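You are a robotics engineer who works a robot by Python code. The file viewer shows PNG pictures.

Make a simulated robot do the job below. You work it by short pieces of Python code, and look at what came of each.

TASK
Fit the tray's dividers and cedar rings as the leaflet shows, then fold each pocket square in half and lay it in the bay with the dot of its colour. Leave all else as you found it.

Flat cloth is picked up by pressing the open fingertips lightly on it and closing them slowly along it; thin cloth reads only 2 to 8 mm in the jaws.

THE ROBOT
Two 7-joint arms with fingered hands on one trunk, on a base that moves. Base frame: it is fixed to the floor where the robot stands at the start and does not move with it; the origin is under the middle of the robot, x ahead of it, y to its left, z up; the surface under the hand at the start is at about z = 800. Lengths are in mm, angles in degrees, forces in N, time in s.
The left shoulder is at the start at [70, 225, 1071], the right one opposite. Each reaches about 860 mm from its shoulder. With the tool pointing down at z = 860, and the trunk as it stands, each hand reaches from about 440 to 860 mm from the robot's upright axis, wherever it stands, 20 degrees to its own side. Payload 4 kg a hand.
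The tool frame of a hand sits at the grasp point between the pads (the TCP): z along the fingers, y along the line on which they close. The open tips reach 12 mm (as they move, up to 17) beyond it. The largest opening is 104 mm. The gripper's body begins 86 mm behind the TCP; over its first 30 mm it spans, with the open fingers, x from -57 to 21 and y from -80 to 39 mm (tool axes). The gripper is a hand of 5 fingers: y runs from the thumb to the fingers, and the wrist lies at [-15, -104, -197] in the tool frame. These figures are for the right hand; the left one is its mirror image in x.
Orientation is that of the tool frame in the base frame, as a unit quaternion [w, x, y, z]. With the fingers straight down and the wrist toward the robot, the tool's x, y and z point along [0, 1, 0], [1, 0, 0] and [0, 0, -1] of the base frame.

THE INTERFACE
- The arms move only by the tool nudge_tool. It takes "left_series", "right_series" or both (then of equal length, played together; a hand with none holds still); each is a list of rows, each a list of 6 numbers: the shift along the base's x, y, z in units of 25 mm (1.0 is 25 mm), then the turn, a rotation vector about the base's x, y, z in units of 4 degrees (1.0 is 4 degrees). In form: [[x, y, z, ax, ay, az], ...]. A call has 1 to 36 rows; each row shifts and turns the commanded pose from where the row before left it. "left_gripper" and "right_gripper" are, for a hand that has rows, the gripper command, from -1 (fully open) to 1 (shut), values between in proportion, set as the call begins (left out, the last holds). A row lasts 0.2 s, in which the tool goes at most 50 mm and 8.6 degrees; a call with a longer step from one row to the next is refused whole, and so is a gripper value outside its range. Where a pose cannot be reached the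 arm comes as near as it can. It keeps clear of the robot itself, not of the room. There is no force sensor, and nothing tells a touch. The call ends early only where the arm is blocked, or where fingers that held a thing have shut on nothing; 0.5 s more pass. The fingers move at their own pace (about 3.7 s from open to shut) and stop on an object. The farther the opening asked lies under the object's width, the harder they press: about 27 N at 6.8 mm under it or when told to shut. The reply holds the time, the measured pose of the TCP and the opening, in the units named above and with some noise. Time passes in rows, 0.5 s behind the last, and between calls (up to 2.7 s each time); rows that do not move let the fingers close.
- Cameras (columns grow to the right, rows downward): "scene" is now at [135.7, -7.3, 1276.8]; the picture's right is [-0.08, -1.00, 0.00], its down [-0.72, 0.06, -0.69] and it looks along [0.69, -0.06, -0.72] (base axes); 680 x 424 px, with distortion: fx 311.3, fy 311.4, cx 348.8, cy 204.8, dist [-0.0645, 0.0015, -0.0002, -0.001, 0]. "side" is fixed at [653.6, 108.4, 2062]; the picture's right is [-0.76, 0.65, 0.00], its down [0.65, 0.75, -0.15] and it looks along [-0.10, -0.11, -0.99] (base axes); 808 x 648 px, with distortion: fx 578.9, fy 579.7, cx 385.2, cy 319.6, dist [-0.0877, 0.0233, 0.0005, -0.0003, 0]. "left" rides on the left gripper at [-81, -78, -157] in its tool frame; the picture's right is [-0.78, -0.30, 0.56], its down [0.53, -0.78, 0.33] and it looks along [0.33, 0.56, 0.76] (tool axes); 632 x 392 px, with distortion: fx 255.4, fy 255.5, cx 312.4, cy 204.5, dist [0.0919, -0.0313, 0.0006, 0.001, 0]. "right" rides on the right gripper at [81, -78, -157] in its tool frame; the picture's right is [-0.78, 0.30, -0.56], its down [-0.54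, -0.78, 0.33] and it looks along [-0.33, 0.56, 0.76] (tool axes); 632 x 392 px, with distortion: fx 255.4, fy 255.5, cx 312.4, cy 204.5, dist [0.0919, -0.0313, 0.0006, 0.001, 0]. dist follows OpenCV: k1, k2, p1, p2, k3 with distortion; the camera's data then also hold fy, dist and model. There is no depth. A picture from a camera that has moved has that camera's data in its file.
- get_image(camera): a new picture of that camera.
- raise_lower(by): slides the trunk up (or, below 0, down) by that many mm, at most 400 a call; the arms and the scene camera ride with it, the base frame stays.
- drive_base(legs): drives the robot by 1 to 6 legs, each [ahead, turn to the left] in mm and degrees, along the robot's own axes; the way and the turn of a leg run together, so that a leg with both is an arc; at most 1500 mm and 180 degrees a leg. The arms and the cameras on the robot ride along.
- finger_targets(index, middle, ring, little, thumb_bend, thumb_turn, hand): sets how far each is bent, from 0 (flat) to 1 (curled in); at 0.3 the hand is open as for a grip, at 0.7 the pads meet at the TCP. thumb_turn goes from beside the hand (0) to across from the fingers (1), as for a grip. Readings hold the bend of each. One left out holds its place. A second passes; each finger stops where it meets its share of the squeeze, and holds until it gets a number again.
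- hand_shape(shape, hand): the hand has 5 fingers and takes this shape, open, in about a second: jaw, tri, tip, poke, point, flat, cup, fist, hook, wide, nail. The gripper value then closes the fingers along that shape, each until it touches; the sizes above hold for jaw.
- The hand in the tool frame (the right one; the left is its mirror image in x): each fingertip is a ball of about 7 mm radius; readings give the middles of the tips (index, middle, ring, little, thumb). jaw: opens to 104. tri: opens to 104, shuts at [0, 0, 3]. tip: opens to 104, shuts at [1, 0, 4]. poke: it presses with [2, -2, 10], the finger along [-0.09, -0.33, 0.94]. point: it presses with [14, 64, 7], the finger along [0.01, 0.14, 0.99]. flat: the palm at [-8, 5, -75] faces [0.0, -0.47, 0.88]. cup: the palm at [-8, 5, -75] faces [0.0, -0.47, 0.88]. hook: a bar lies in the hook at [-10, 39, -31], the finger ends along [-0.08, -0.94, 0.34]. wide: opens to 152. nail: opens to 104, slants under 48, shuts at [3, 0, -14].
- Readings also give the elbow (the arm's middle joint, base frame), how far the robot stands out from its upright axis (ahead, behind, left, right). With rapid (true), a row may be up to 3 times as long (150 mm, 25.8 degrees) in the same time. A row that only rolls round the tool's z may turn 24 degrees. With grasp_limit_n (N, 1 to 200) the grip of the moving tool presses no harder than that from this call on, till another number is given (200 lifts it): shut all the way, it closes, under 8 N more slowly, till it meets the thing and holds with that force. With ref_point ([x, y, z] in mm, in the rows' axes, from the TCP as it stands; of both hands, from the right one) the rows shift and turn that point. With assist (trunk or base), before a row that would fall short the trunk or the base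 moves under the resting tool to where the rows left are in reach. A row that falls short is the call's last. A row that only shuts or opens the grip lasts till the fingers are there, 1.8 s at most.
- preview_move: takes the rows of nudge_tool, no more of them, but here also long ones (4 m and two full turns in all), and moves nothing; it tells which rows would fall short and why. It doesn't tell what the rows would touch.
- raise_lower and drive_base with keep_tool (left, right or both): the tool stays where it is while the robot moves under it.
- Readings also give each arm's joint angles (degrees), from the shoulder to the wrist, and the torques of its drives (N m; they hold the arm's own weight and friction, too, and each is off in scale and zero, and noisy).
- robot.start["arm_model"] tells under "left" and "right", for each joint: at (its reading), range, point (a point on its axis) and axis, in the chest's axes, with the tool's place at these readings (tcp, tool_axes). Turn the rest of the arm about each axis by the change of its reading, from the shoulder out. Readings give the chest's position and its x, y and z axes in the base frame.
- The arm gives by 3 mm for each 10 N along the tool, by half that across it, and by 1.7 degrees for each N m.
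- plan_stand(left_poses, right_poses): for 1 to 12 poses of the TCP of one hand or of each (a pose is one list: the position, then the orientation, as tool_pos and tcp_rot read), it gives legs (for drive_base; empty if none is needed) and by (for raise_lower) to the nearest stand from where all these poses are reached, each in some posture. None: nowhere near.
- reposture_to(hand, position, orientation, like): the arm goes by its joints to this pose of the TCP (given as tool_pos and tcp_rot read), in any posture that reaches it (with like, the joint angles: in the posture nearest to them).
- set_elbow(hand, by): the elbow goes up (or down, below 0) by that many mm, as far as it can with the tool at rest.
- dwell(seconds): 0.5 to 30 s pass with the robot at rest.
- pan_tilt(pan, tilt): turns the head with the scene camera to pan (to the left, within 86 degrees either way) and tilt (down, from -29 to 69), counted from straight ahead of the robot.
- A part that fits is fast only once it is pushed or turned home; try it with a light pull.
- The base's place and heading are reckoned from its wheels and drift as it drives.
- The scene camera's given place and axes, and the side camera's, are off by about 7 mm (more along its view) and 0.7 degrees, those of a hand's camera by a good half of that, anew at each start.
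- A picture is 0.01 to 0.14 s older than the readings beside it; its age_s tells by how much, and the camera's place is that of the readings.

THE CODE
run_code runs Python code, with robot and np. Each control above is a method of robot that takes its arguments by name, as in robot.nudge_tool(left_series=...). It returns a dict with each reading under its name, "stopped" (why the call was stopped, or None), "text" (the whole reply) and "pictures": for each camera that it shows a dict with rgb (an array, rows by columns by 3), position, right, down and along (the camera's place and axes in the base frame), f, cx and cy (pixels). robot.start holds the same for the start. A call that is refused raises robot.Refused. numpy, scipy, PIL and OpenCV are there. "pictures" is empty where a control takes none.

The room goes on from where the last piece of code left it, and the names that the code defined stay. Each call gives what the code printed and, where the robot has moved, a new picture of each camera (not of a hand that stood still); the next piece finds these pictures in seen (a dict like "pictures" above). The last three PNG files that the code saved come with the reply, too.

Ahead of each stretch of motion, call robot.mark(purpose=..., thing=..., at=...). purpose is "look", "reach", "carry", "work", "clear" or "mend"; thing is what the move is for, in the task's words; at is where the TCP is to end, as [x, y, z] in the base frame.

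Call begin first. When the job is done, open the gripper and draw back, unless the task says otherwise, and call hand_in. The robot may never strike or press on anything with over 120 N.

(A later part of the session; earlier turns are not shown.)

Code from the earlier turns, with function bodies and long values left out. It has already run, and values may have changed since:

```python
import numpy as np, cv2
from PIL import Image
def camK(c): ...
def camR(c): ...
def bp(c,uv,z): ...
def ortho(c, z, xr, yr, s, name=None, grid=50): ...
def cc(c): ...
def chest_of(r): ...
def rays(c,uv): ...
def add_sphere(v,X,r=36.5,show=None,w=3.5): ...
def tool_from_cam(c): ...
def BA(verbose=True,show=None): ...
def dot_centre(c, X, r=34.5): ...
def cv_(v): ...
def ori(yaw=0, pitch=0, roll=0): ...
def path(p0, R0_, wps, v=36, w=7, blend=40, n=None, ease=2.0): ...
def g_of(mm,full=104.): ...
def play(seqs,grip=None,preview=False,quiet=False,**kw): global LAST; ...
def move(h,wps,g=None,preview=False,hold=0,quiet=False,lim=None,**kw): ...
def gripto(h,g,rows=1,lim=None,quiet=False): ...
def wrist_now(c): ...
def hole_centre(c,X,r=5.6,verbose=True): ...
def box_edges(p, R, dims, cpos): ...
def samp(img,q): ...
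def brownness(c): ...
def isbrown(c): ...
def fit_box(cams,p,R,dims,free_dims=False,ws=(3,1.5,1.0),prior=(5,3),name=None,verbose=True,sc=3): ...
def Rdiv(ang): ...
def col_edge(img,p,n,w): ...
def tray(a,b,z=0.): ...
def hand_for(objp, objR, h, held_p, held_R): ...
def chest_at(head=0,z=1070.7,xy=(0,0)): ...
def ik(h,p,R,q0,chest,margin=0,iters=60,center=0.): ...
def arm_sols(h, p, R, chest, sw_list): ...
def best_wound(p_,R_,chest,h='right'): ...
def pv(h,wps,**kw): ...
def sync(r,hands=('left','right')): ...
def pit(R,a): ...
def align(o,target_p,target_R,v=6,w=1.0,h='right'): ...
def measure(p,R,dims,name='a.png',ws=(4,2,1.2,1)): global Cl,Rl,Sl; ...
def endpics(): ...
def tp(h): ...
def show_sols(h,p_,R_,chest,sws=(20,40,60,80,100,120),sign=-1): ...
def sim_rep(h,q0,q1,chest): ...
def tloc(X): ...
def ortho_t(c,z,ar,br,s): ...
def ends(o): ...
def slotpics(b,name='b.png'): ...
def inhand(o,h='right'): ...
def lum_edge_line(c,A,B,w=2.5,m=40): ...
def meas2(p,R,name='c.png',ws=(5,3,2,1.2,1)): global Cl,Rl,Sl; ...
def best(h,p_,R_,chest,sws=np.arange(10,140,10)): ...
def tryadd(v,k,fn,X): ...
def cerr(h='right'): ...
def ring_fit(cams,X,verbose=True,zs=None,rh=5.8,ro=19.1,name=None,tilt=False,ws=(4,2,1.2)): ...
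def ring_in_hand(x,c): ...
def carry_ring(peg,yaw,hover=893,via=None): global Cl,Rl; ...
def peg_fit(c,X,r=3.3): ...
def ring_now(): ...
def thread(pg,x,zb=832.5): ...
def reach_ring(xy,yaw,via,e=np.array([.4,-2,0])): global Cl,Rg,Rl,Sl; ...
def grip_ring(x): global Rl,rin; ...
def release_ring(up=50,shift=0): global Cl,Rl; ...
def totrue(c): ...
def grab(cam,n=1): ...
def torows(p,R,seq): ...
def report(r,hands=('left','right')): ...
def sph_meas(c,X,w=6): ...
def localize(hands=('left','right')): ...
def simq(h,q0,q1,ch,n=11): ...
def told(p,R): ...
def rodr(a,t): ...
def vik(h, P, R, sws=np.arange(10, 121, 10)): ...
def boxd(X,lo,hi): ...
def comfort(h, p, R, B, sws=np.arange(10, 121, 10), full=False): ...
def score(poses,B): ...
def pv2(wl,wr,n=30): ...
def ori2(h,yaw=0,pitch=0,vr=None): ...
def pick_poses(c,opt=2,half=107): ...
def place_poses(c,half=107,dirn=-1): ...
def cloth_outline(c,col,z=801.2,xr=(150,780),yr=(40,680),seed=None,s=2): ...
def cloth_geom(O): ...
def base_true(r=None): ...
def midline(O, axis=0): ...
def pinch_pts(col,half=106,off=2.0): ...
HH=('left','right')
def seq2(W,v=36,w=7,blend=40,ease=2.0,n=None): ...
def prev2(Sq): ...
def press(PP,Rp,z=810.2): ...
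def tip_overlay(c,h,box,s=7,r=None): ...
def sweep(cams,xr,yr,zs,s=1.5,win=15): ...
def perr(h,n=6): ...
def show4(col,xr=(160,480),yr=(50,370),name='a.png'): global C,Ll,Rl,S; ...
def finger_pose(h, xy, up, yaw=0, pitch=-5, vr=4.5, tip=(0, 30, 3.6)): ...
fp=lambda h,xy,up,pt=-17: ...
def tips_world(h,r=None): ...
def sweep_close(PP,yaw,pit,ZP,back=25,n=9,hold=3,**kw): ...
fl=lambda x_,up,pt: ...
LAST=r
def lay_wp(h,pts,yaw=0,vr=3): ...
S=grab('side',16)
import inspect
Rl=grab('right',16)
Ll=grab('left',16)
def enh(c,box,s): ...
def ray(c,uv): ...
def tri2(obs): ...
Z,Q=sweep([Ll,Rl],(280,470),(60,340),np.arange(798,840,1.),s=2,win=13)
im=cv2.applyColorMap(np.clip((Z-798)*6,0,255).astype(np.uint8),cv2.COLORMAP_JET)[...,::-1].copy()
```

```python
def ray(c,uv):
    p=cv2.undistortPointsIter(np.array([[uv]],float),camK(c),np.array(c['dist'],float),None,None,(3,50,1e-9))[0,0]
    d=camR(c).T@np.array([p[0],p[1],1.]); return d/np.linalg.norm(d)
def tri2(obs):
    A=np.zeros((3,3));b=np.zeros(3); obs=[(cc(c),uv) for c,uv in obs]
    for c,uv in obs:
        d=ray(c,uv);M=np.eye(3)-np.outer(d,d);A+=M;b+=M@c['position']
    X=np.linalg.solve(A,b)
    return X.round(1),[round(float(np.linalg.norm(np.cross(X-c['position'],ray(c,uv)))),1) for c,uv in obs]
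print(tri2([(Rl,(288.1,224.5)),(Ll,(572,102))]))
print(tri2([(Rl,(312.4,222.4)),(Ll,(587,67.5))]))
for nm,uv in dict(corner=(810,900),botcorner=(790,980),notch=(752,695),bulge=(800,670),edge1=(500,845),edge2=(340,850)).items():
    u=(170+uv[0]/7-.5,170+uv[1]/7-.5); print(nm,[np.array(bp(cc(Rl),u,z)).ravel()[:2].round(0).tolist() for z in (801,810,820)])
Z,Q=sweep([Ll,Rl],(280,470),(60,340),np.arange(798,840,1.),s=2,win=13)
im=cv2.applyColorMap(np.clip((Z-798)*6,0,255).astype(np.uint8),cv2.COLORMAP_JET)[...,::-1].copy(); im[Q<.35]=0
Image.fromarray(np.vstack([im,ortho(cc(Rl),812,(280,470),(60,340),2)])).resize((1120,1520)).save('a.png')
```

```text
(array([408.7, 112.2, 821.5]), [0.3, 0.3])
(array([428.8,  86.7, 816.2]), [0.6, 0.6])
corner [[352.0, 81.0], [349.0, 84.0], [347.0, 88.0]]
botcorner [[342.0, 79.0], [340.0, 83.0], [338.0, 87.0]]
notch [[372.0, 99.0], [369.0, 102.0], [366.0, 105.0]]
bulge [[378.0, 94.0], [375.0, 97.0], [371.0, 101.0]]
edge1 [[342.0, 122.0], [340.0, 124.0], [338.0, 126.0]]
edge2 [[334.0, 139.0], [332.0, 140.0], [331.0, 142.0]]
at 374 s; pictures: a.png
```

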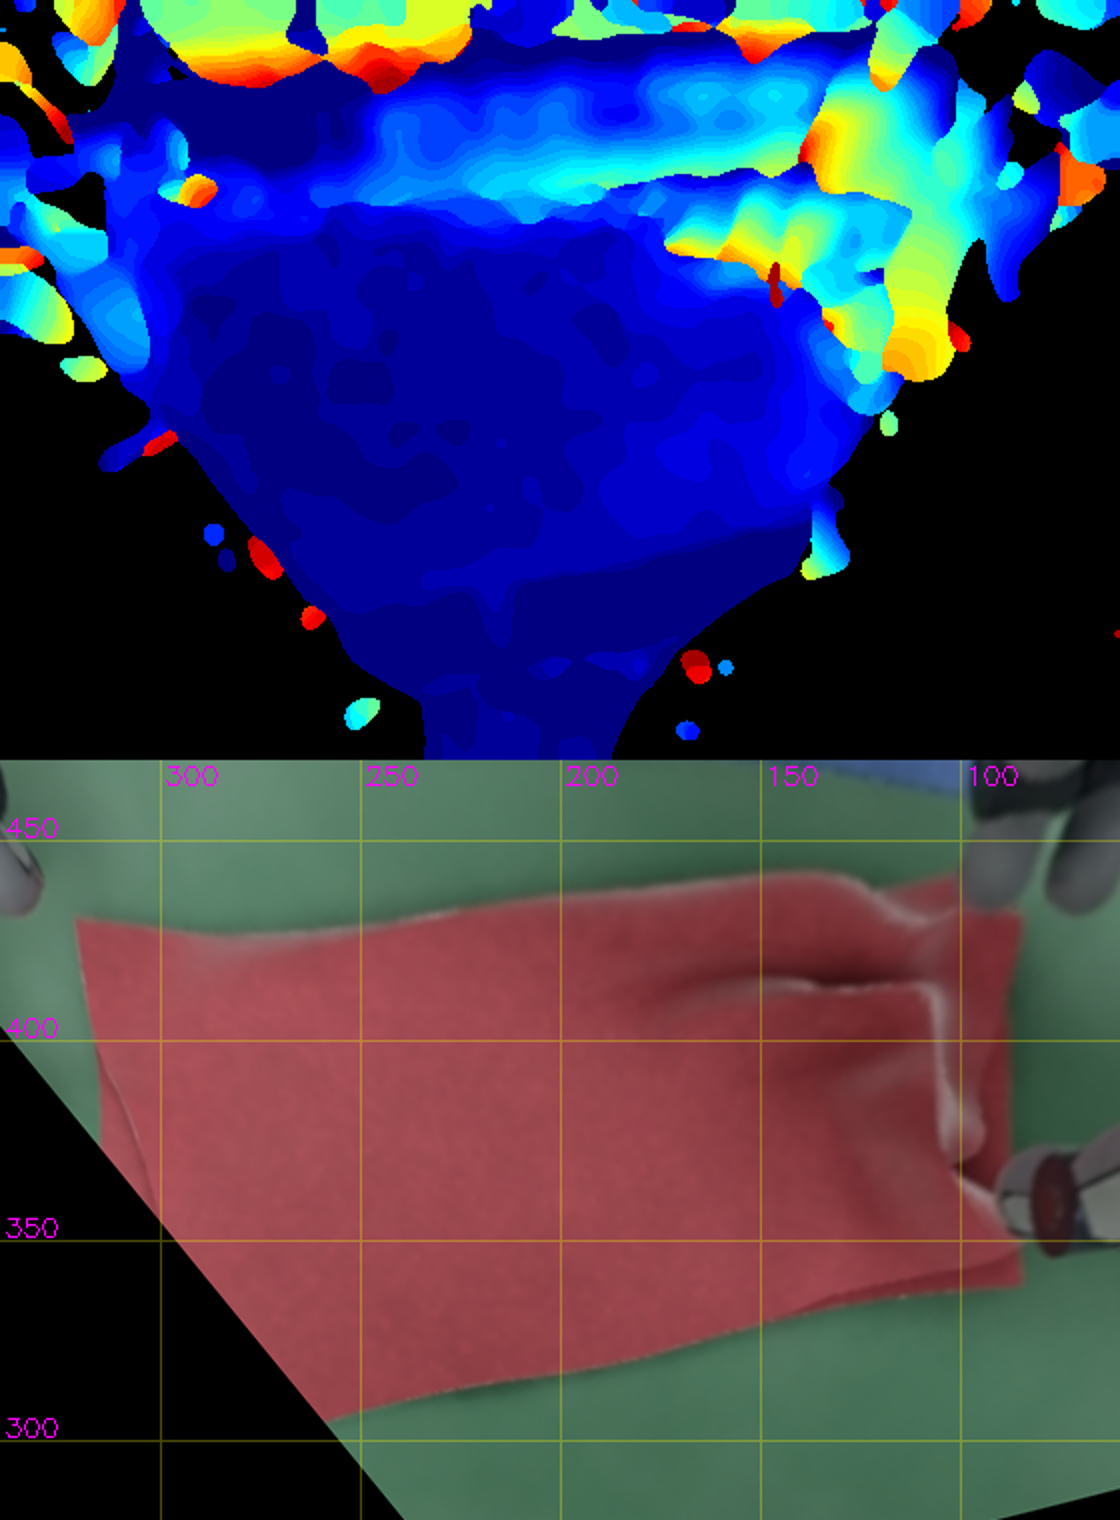

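```python
ZC={'left':812.2,'right':811.6}
def thumb_pose(h,xy,up,o,yaw=0,pitch=3.5,vr=3):
    # TCP pose that puts the thumb tip at xy, its bottom 'up' mm over one layer of cloth
    R=ori2(h,yaw,pitch,vr); yt=-(o/2+8.7); p=np.r_[xy,0]-R.apply([0,yt,3.3]); p[2]=ZC[h]+up-yt*np.sin(np.radians(pitch-.2)); return p,R
pl,RL_=thumb_pose('left',(304,276),7,30,10,3.5)
pr,RR_=np.array([369,104,842.]),ori2('right',70,0,0)
Sq=seq2({'left':[(pl+[8,5,25],RL_),(pl,RL_)],'right':[(pr+[0,-5,20],ori2('right',45,0,0)),(pr,RR_)]},v=20,w=7)
print(pl,len(Sq['left'])); prev2(Sq)
B0=np.array([[-151,-86,19.6,1302]])
for h,p,R in [('right',(369,104,814),RR_),('right',(440,100,1030),ori2('right',45,10,0)),('right',(440,100,1030),ori2('right',70,0,0)),('right',(230,100,815),ori2('right',45,0,0)),('right',(230,100,815),ori2('right',0,0,3)),('left',(440,305,1040),ori2('left',0,10)),('left',(215,305,815),ori2('left',0,0))]:
    print(h,p,comfort(h,p,R,B0))
```

```text
[327.06829186 280.24293522 820.56426744] 13
right (369, 104, 814) [43.44814905]
right (440, 100, 1030) [48.738358]
right (440, 100, 1030) [49.46767304]
right (230, 100, 815) [41.86086966]
right (230, 100, 815) [25.44931795]
left (440, 305, 1040) [60.63087461]
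left (215, 305, 815) [42.49911051]
at 374 s; pictures: scene, side
```

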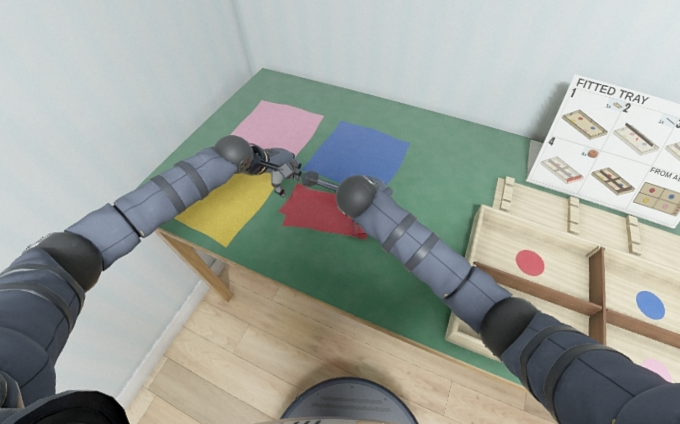

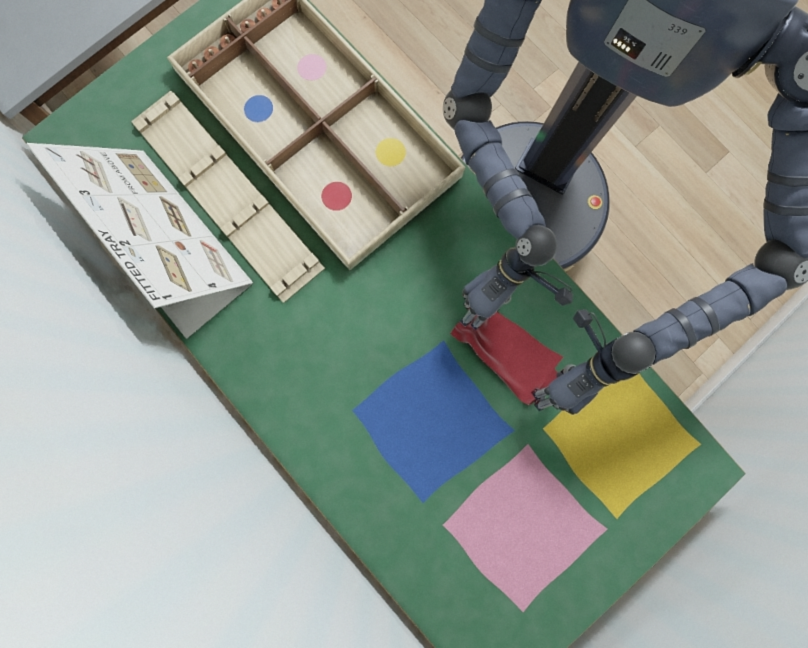

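```python
def camgap(Sq):
    g=[]
    for (pl_,Rl_),(pr_,Rr_) in zip(Sq['left'],Sq['right']):
        a=pl_+Rl_.apply([-81,-78,-157]); b=pr_+Rr_.apply([81,-78,-157]); g.append(np.linalg.norm(a-b)-35)
    return np.round(g).astype(int).tolist()
print(camgap(Sq))
robot.mark(purpose='mend',thing='red pocket square',at=[327,280,813])
r=play(Sq,{'left':g_of(30),'right':g_of(44)})
Ll=grab('left',8); Rl=grab('right',8)
Image.fromarray(np.vstack([enh(Ll,(230,150,470,360),4),enh(Rl,(170,150,410,360),4)])).save('a.png')
for h in HH: print(h,tips_world(h),perr(h))
```

```text
[24, 27, 32, 37, 44, 50, 57, 64, 73, 83, 93, 100, 103]
left pos [327.9 280.4 819.9] err [ 0.8  0.1 -0.7] roterr [ 0.  -0.1 -0. ] open 29.2 q [30.5, 36.8, -55.2, 88.1, 21.9, -46.2, 42.9]
right pos [369.9 103.9 841.5] err [ 0.9 -0.1 -0.5] roterr [-0.  -0.2  0. ] open 43.7 q [42.0, 19.5, -64.0, 79.1, 45.2, -49.4, -0.1]
t 377.5 stopped None chest [-151.8, -81.9, 1302.2] base [-150.9, -87.6, 19.9]
left [[352.7, 275.4, 811.0], [348.2, 293.3, 810.5], [305.0, 276.3, 808.2]] (array([ 0.9 , -0.07, -0.39]), array([ 0.03, -0.11,  0.06]))
right [[372.0, 133.3, 831.1], [388.8, 128.3, 831.0], [359.4, 75.4, 830.8]] (array([ 1.64, -0.49, -0.81]), array([-0.07, -0.25,  0.03]))
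at 378 s; pictures: scene, right, left, side, a.png
```

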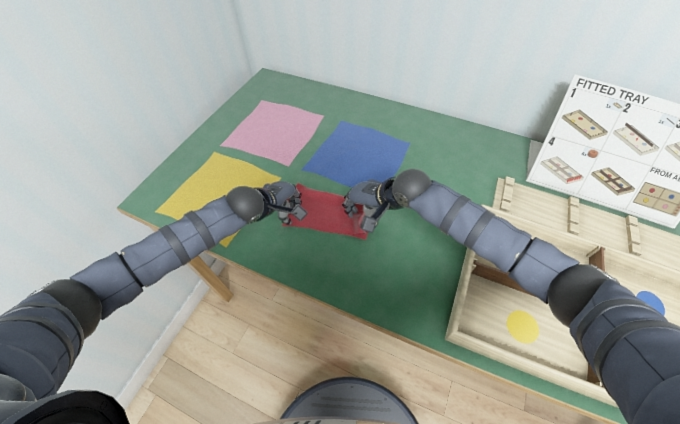

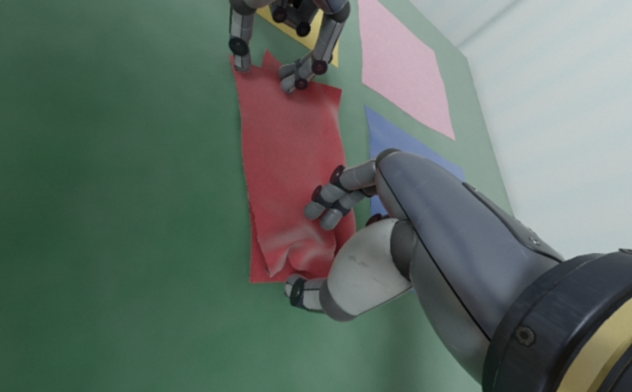

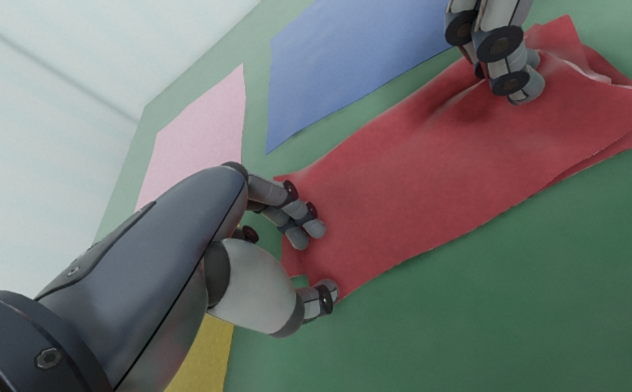

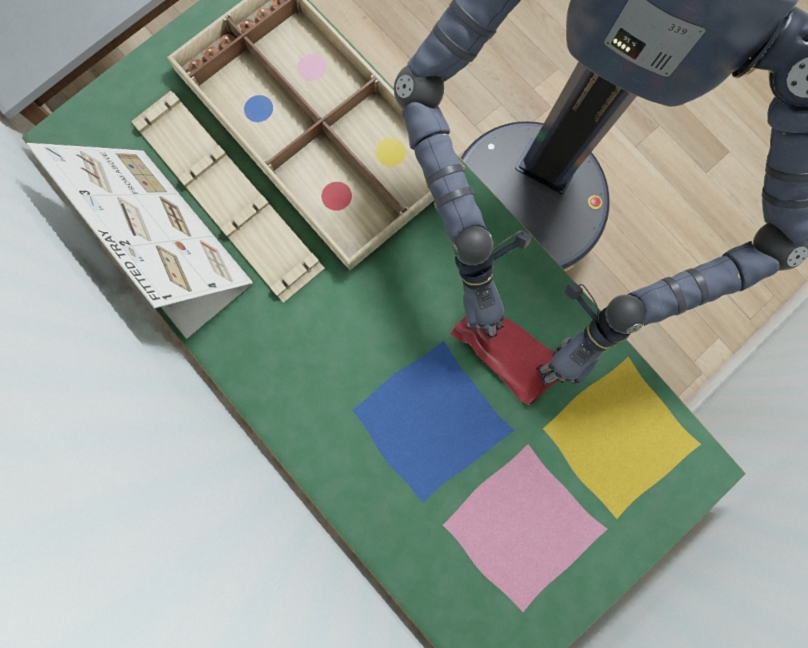

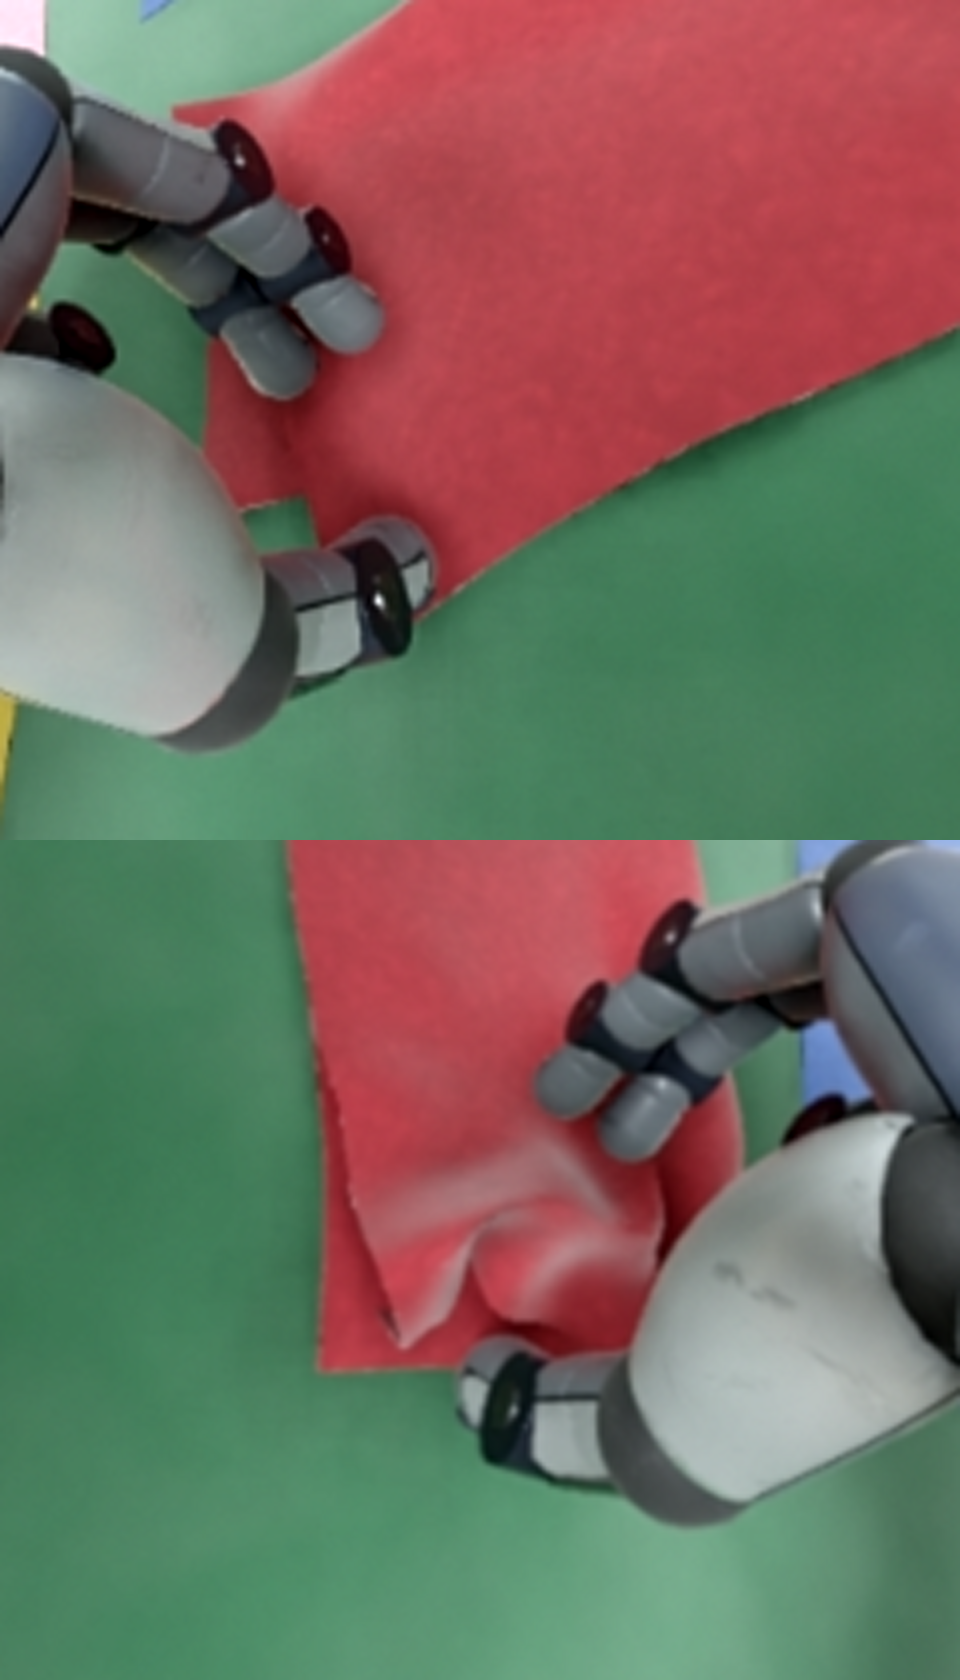

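```python
pl,RL_=thumb_pose('left',(302.5,276),-1.2,29.2,10,3.5); pr=np.array([364.5,105,815.3])
Sq=seq2({'left':[(pl,RL_)],'right':[(pr,RR_)]},v=7,w=7)
r=play(Sq)
def look2(name='a.png',bl=(230,150,470,360),br=(170,150,410,360),s=4):
    global Ll,Rl
    Ll=grab('left',8); Rl=grab('right',8)
    Image.fromarray(np.vstack([enh(Ll,bl,s),enh(Rl,br,s)])).save(name)
    for h in HH: print(h,tips_world(h),perr(h),LAST[h+'_bend'],LAST[h+'_fingertips'][0],LAST[h+'_fingertips'][1],LAST[h+'_fingertips'][4],LAST[h+'_joint torques'])
look2()
Image.fromarray(enh(Rl,(210,30,330,120),8)).save('b.png')
```

```text
left pos [326.1 280.1 813.7] err [ 0.9 -0.1  1.4] roterr [ 0.  -0.1 -0. ] open 29.2 q [30.0, 36.5, -55.2, 87.3, 21.4, -45.4, 43.0]
right pos [365.1 104.7 815.6] err [ 0.6 -0.3  0.3] roterr [-0.  -0.2 -0.1] open 43.7 q [40.2, 18.2, -64.6, 75.7, 44.3, -46.1, -1.3]
t 379.0 stopped None chest [-152.2, -82.3, 1302.3] base [-150.9, -87.6, 19.9]
left [[350.9, 275.1, 804.8], [346.4, 293.0, 804.3], [303.2, 276.0, 802.0]] (array([ 0.88, -0.22,  1.62]), array([ 0.01, -0.05,  0.09])) [0.58, 0.58, 0.95, 0.96, 0.59, 1.0] [-9.0, 23.4, 4.1] [9.4, 22.0, 3.6] [0.1, -23.4, 2.3] [10.19, 1.98, 4.19, 3.34, -0.34, 0.33, -0.2]
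right [[367.2, 134.1, 805.2], [384.0, 129.1, 805.1], [354.6, 76.2, 804.9]] (array([ 1.14, -0.6 , -0.01]), array([-0.  , -0.22, -0.08])) [0.53, 0.53, 0.95, 0.96, 0.53, 1.0] [8.1, 28.4, 3.7] [-9.4, 29.4, 3.9] [0.1, -30.3, 2.7] [12.21, -2.05, 7.12, 5.45, 0.06, 0.77, 0.03]
at 379 s; pictures: scene, right, left, side, a.png, b.png
```

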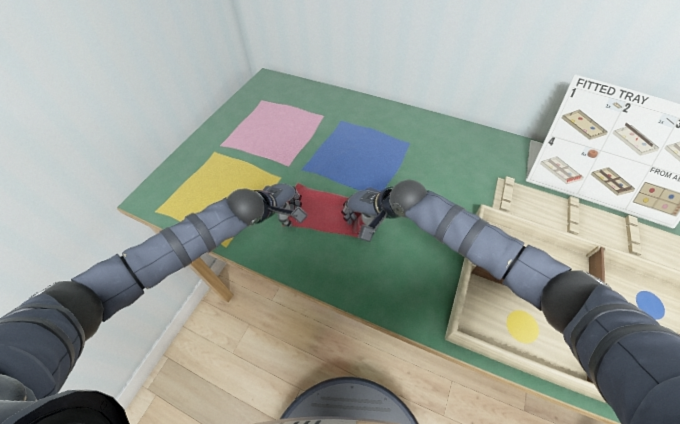

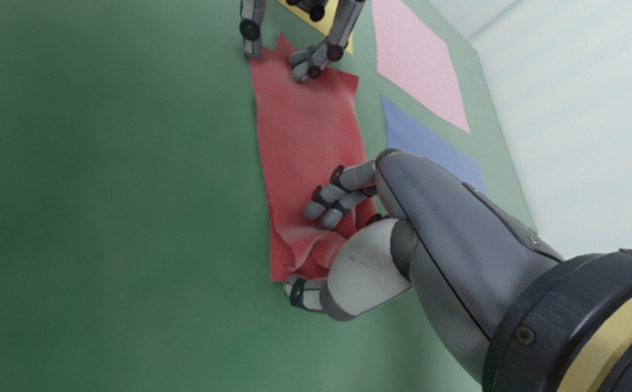

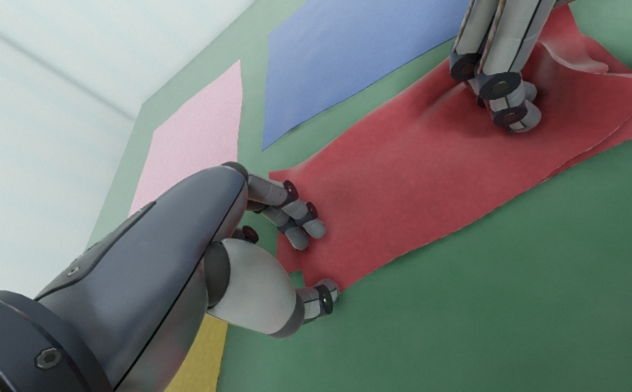

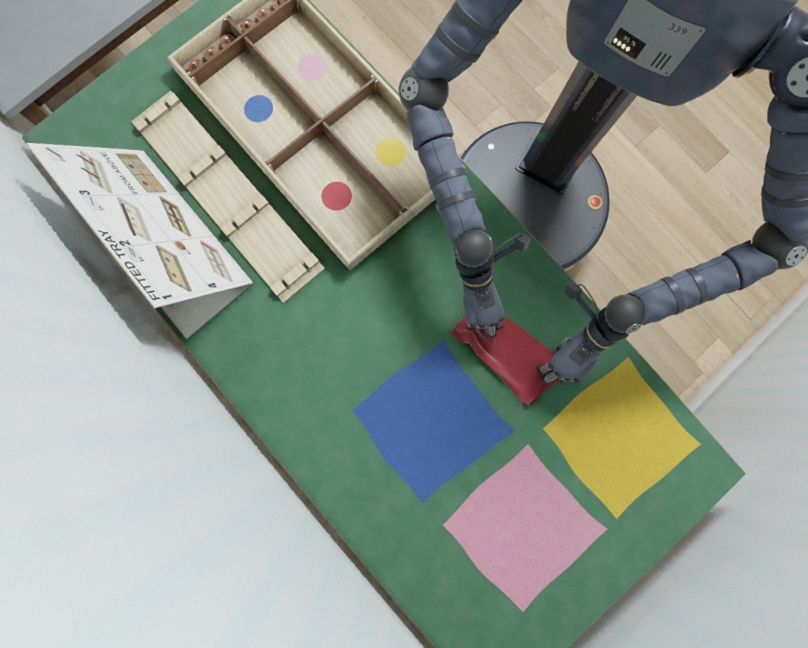

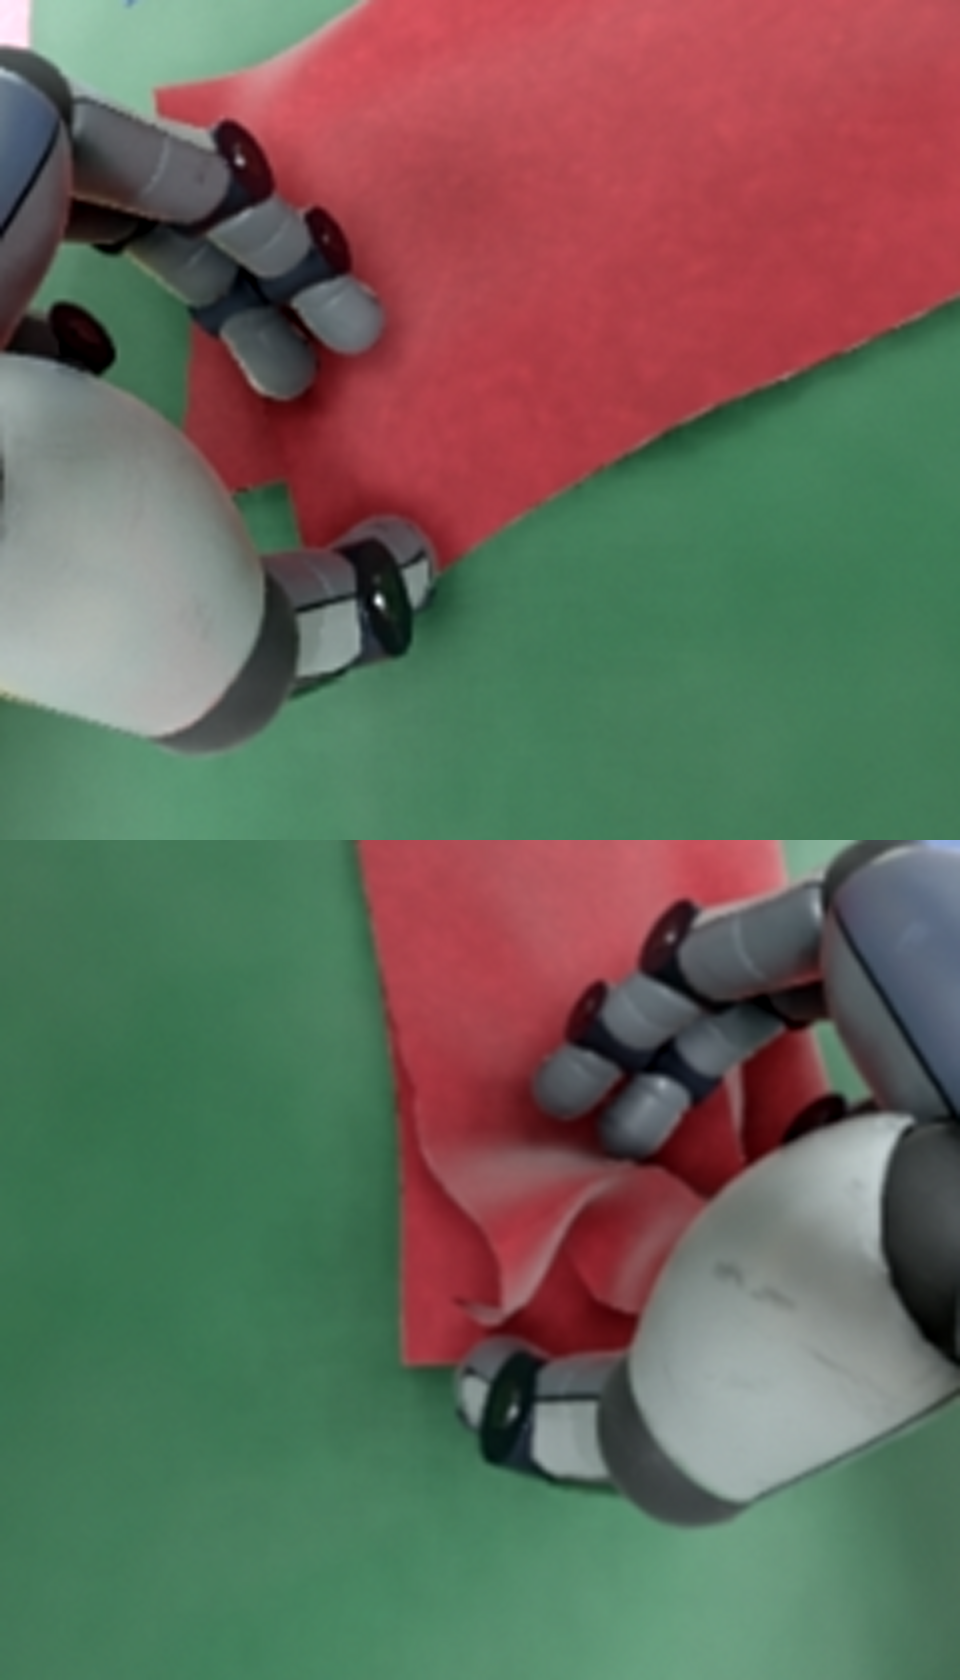

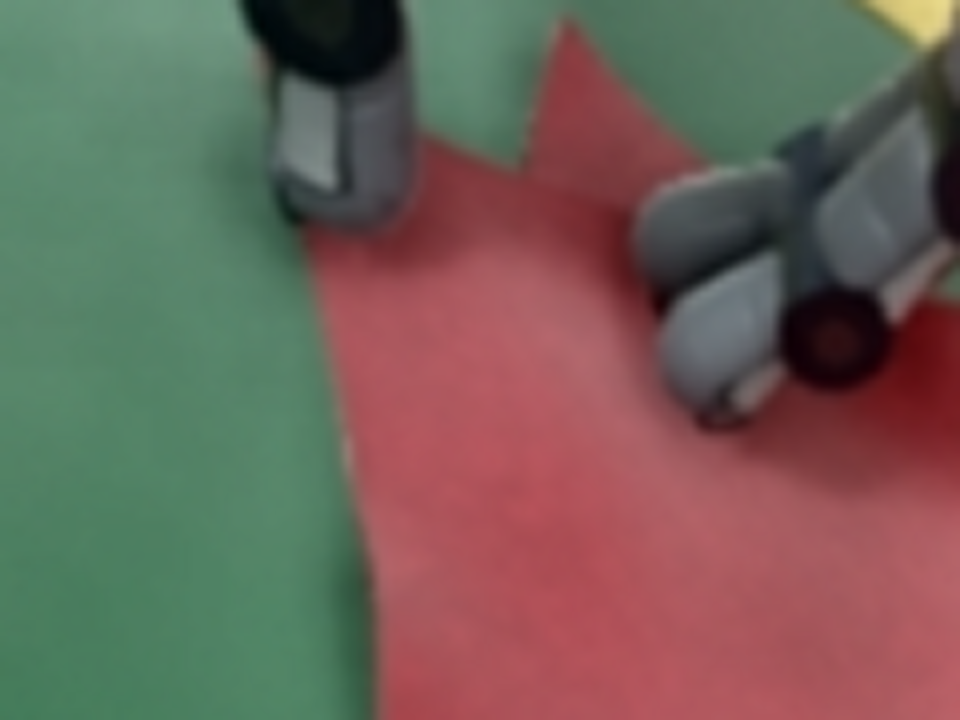

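```python
d=np.array([np.cos(np.radians(10)),np.sin(np.radians(10)),0])
pl2=pl+d*12+[0,0,.2]
Sq={'left':[(pl+(pl2-pl)*min(1,(i+1)/5),RL_) for i in range(6)],'right':[(pr+np.array([-2,1,0])*min(1,(i+1)/5),RR_) for i in range(6)]}
r=play(Sq,{'left':g_of(16),'right':g_of(16)})
look2()
Image.fromarray(enh(Rl,(210,20,330,110),8)).save('b.png')
```

```text
left pos [337.5 282.8 812. ] err [ 0.5  0.5 -0.5] roterr [ 0.  -0.1 -0. ] open 9.2 q [31.4, 35.1, -55.4, 84.5, 22.4, -44.6, 41.7]
right pos [362.8 105.8 815.4] err [ 0.3 -0.2  0.1] roterr [-0.  -0.2 -0.1] open 9.2 q [40.0, 18.1, -64.6, 76.1, 43.8, -46.3, -0.8]
t 380.8 stopped None chest [-151.9, -81.9, 1302.1] base [-150.9, -87.6, 19.9]
left [[348.2, 276.5, 804.0], [343.9, 292.3, 803.6], [331.4, 280.3, 803.3]] (array([ 0.93,  0.09, -0.24]), array([ 0.06, -0.1 ,  0.08])) [0.69, 0.7, 1.0, 1.0, 0.67, 1.0] [-7.9, 9.3, 2.3] [8.4, 7.8, 1.8] [-1.3, -6.5, 0.4] [11.78, 1.73, 4.85, 4.41, -0.62, 0.61, -0.17]
right [[357.3, 116.0, 806.0], [373.9, 108.7, 805.8], [358.6, 97.1, 806.4]] (array([ 1.12, -0.49, -0.46]), array([-0.04, -0.21, -0.08])) [0.7, 0.7, 1.0, 1.0, 0.66, 1.0] [8.7, 7.7, 2.7] [-9.4, 6.5, 2.9] [0.9, -9.6, 1.0] [11.79, -1.29, 7.12, 5.6, 0.05, 0.6, 0.05]
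at 381 s; pictures: scene, right, left, side, a.png, b.png
```

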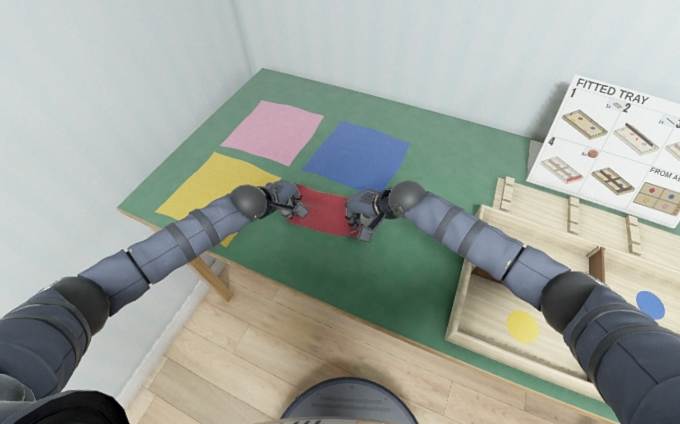

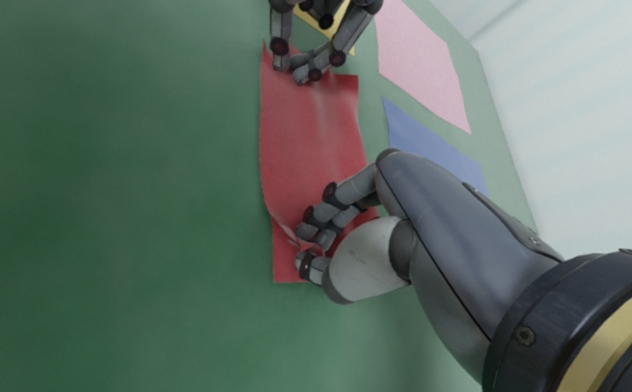

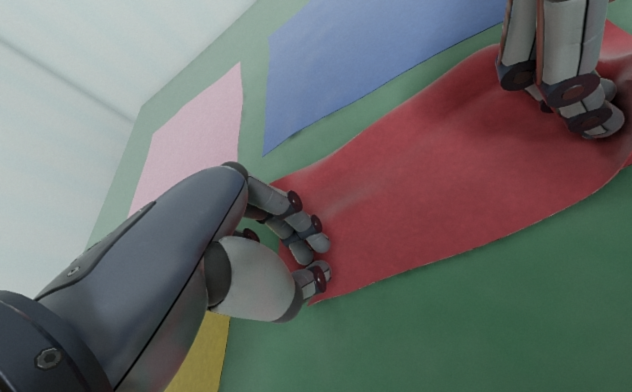

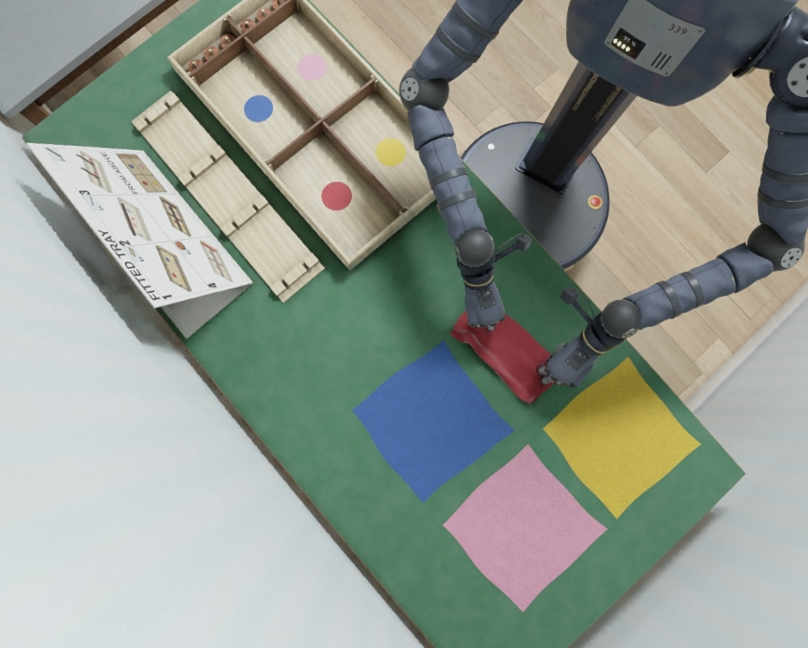

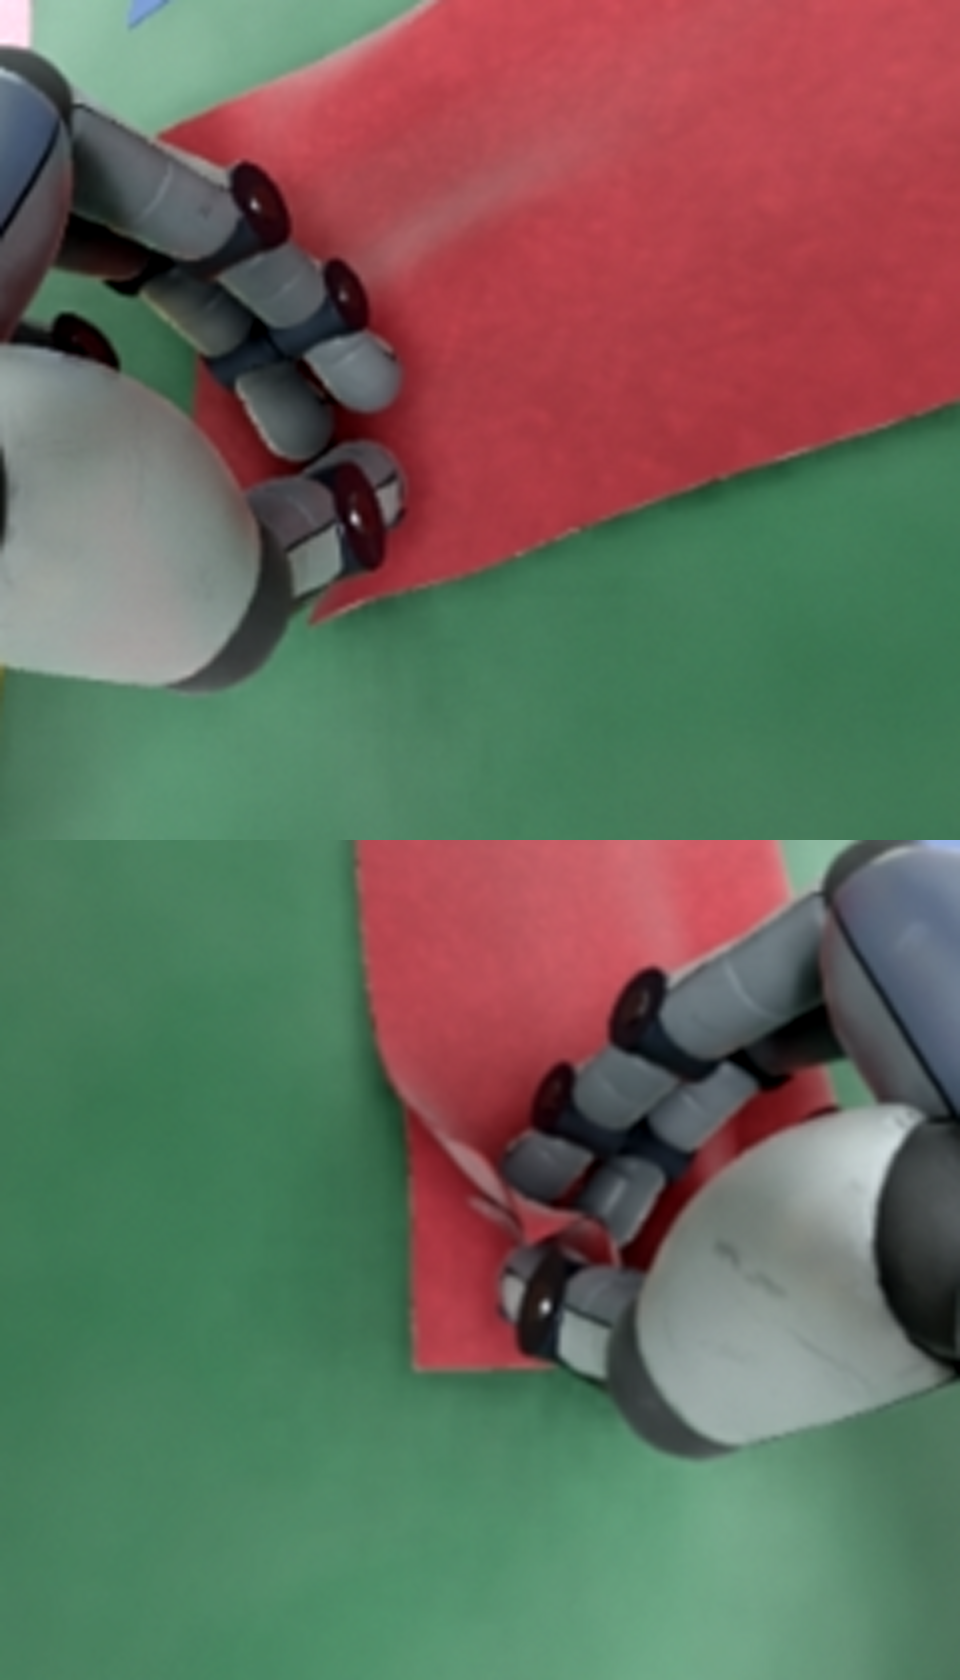

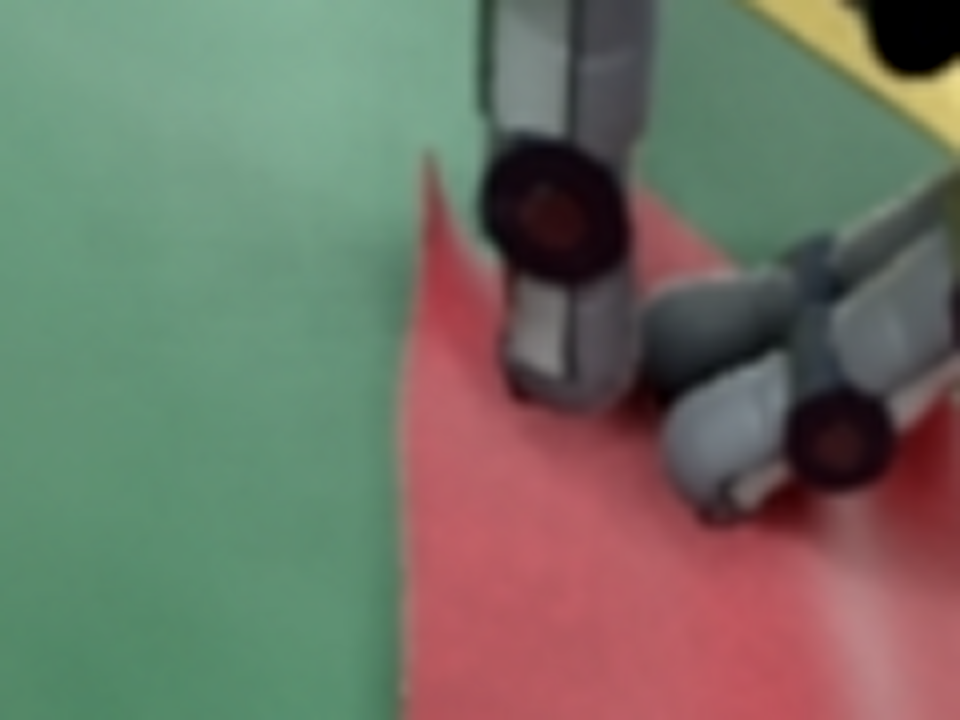

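```python
def hmap(xr,yr,name='a.png',zs=np.arange(798,845,1.),s=2,win=13,zo=804,k=2):
    Z,Q=sweep([Ll,Rl],xr,yr,zs,s=s,win=win)
    im=cv2.applyColorMap(np.clip((Z-798)*6,0,255).astype(np.uint8),cv2.COLORMAP_JET)[...,::-1].copy(); im[Q<.35]=0
    a=np.vstack([np.hstack([im,ortho(cc(S),zo,xr,yr,s)]),np.hstack([ortho(cc(Ll),zo,xr,yr,s),ortho(cc(Rl),zo,xr,yr,s)])])
    Image.fromarray(a).resize((int(a.shape[1]*k),int(a.shape[0]*k))).save(name); return Z,Q
S=grab('side',6)
Z,Q=hmap((280,470),(60,350),k=1.4)
for y_ in (270,250,230,200,170): print(y_,Z[::-1][::10,int((350-y_)*2)].astype(int)-800)
print(LAST['text'][:1500])
```

```text
270 [19 35  0 -1 -1 -2 -2 -2  0 20  9  0  0  8 21  9 41 41  3  2  1  0  0  0  1  1 22 18 16 13  8  6  2  1 20 18 14 12]
250 [-2 -2 41 37 36 -1 -2 -2 -2  1  1  1  1  0  1  2  3  4  5  4  3  1  0  0  0  0  2 30  9  9 10 10 29 25 21 17 19 17]
230 [-2 -2 -1 -1  0  0 -2 -1 -1  1  1  1  1  0  0  1  2  2  2  2  2  1  0  0  0  1  2  6 11 12 12 13 10 21 17  8 27 26]
200 [-1 -2 -1 -2 -2 -2 -1 -1  0  0  0  1  0  0  0  0  0  0  0  0  0  0  1  1  1  2  4  7 11 34 26  3 17 16 15 14 39 37]
170 [-2 -1 -1 -2 -2  0  0 -1  0  1  1  1  1  1  0  0  0  0  0  0  0 15 14 15 34 16 14 14 14 13 25 21 19 16 12 29 27 26]
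clock: 380.8
left_tool_pos: [334.6, 282.9, 812.0]
left_tcp_rot: [0.04, 0.642, 0.766, 0.007]
left_opening: 9.2
left_shape: tri
left_bend: [0.69, 0.7, 1.0, 1.0, 0.67, 1.0]
left_fingertips: [[-7.9, 9.3, 2.3], [8.4, 7.8, 1.8], [24.5, -6.3, -63.4], [36.0, -8.2, -69.4], [-1.3, -6.5, 0.4]]
left_joint angles: [31.4, 35.1, -55.4, 84.5, 22.4, -44.6, 41.7]
left_joint torques: [11.78, 1.73, 4.85, 4.41, -0.62, 0.61, -0.17]
left_elbow: [-75.0, 372.0, 1070.0]
right_tool_pos: [360.4, 106.0, 815.4]
right_tcp_rot: [0.002, 0.173, 0.985, 0.0]
right_opening: 9.2
right_shape: tri
right_bend: [0.7, 0.7, 1.0, 1.0, 0.66, 1.0]
right_fingertips: [[8.7, 7.7, 2.7], [-9.4, 6.5, 2.9], [-25.3, -6.8, -61.5], [-35.9, -8.3, -68.0], [0.9, -9.6, 1.0]]
right_joint angles: [40.0, 18.1, -64.6, 76.1, 43.8, -46.3, -0.8]
right_joint torques: [11.79, -1.29, 7.12, 5.6, 0.05, 0.6, 0.05]
right_elbow: [218.0, -279.0, 1063.0]
left joints allow a turn about the tool's z of: [30.0, -140.0]
right joints allow a turn about the tool's z of: [90.0, -70.0]
trunk travel left (down, up): [-797.0, 143.0]
robot x, y, heading: [-150.9, -87.6, 19.9]
stands out: [630.0, 270.0, 480.0, 390.0]
chest position: [-151.9, -81.9, 1302.1]
chest axes: [[0.9414, 0.3374, -0.0001], [-0.3374, 0.9414, -0.0001], [0.0, 0.0002, 1.0]]
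head pan, tilt: [3.1, 55.0]
at 381 s; pictures: a.png
```

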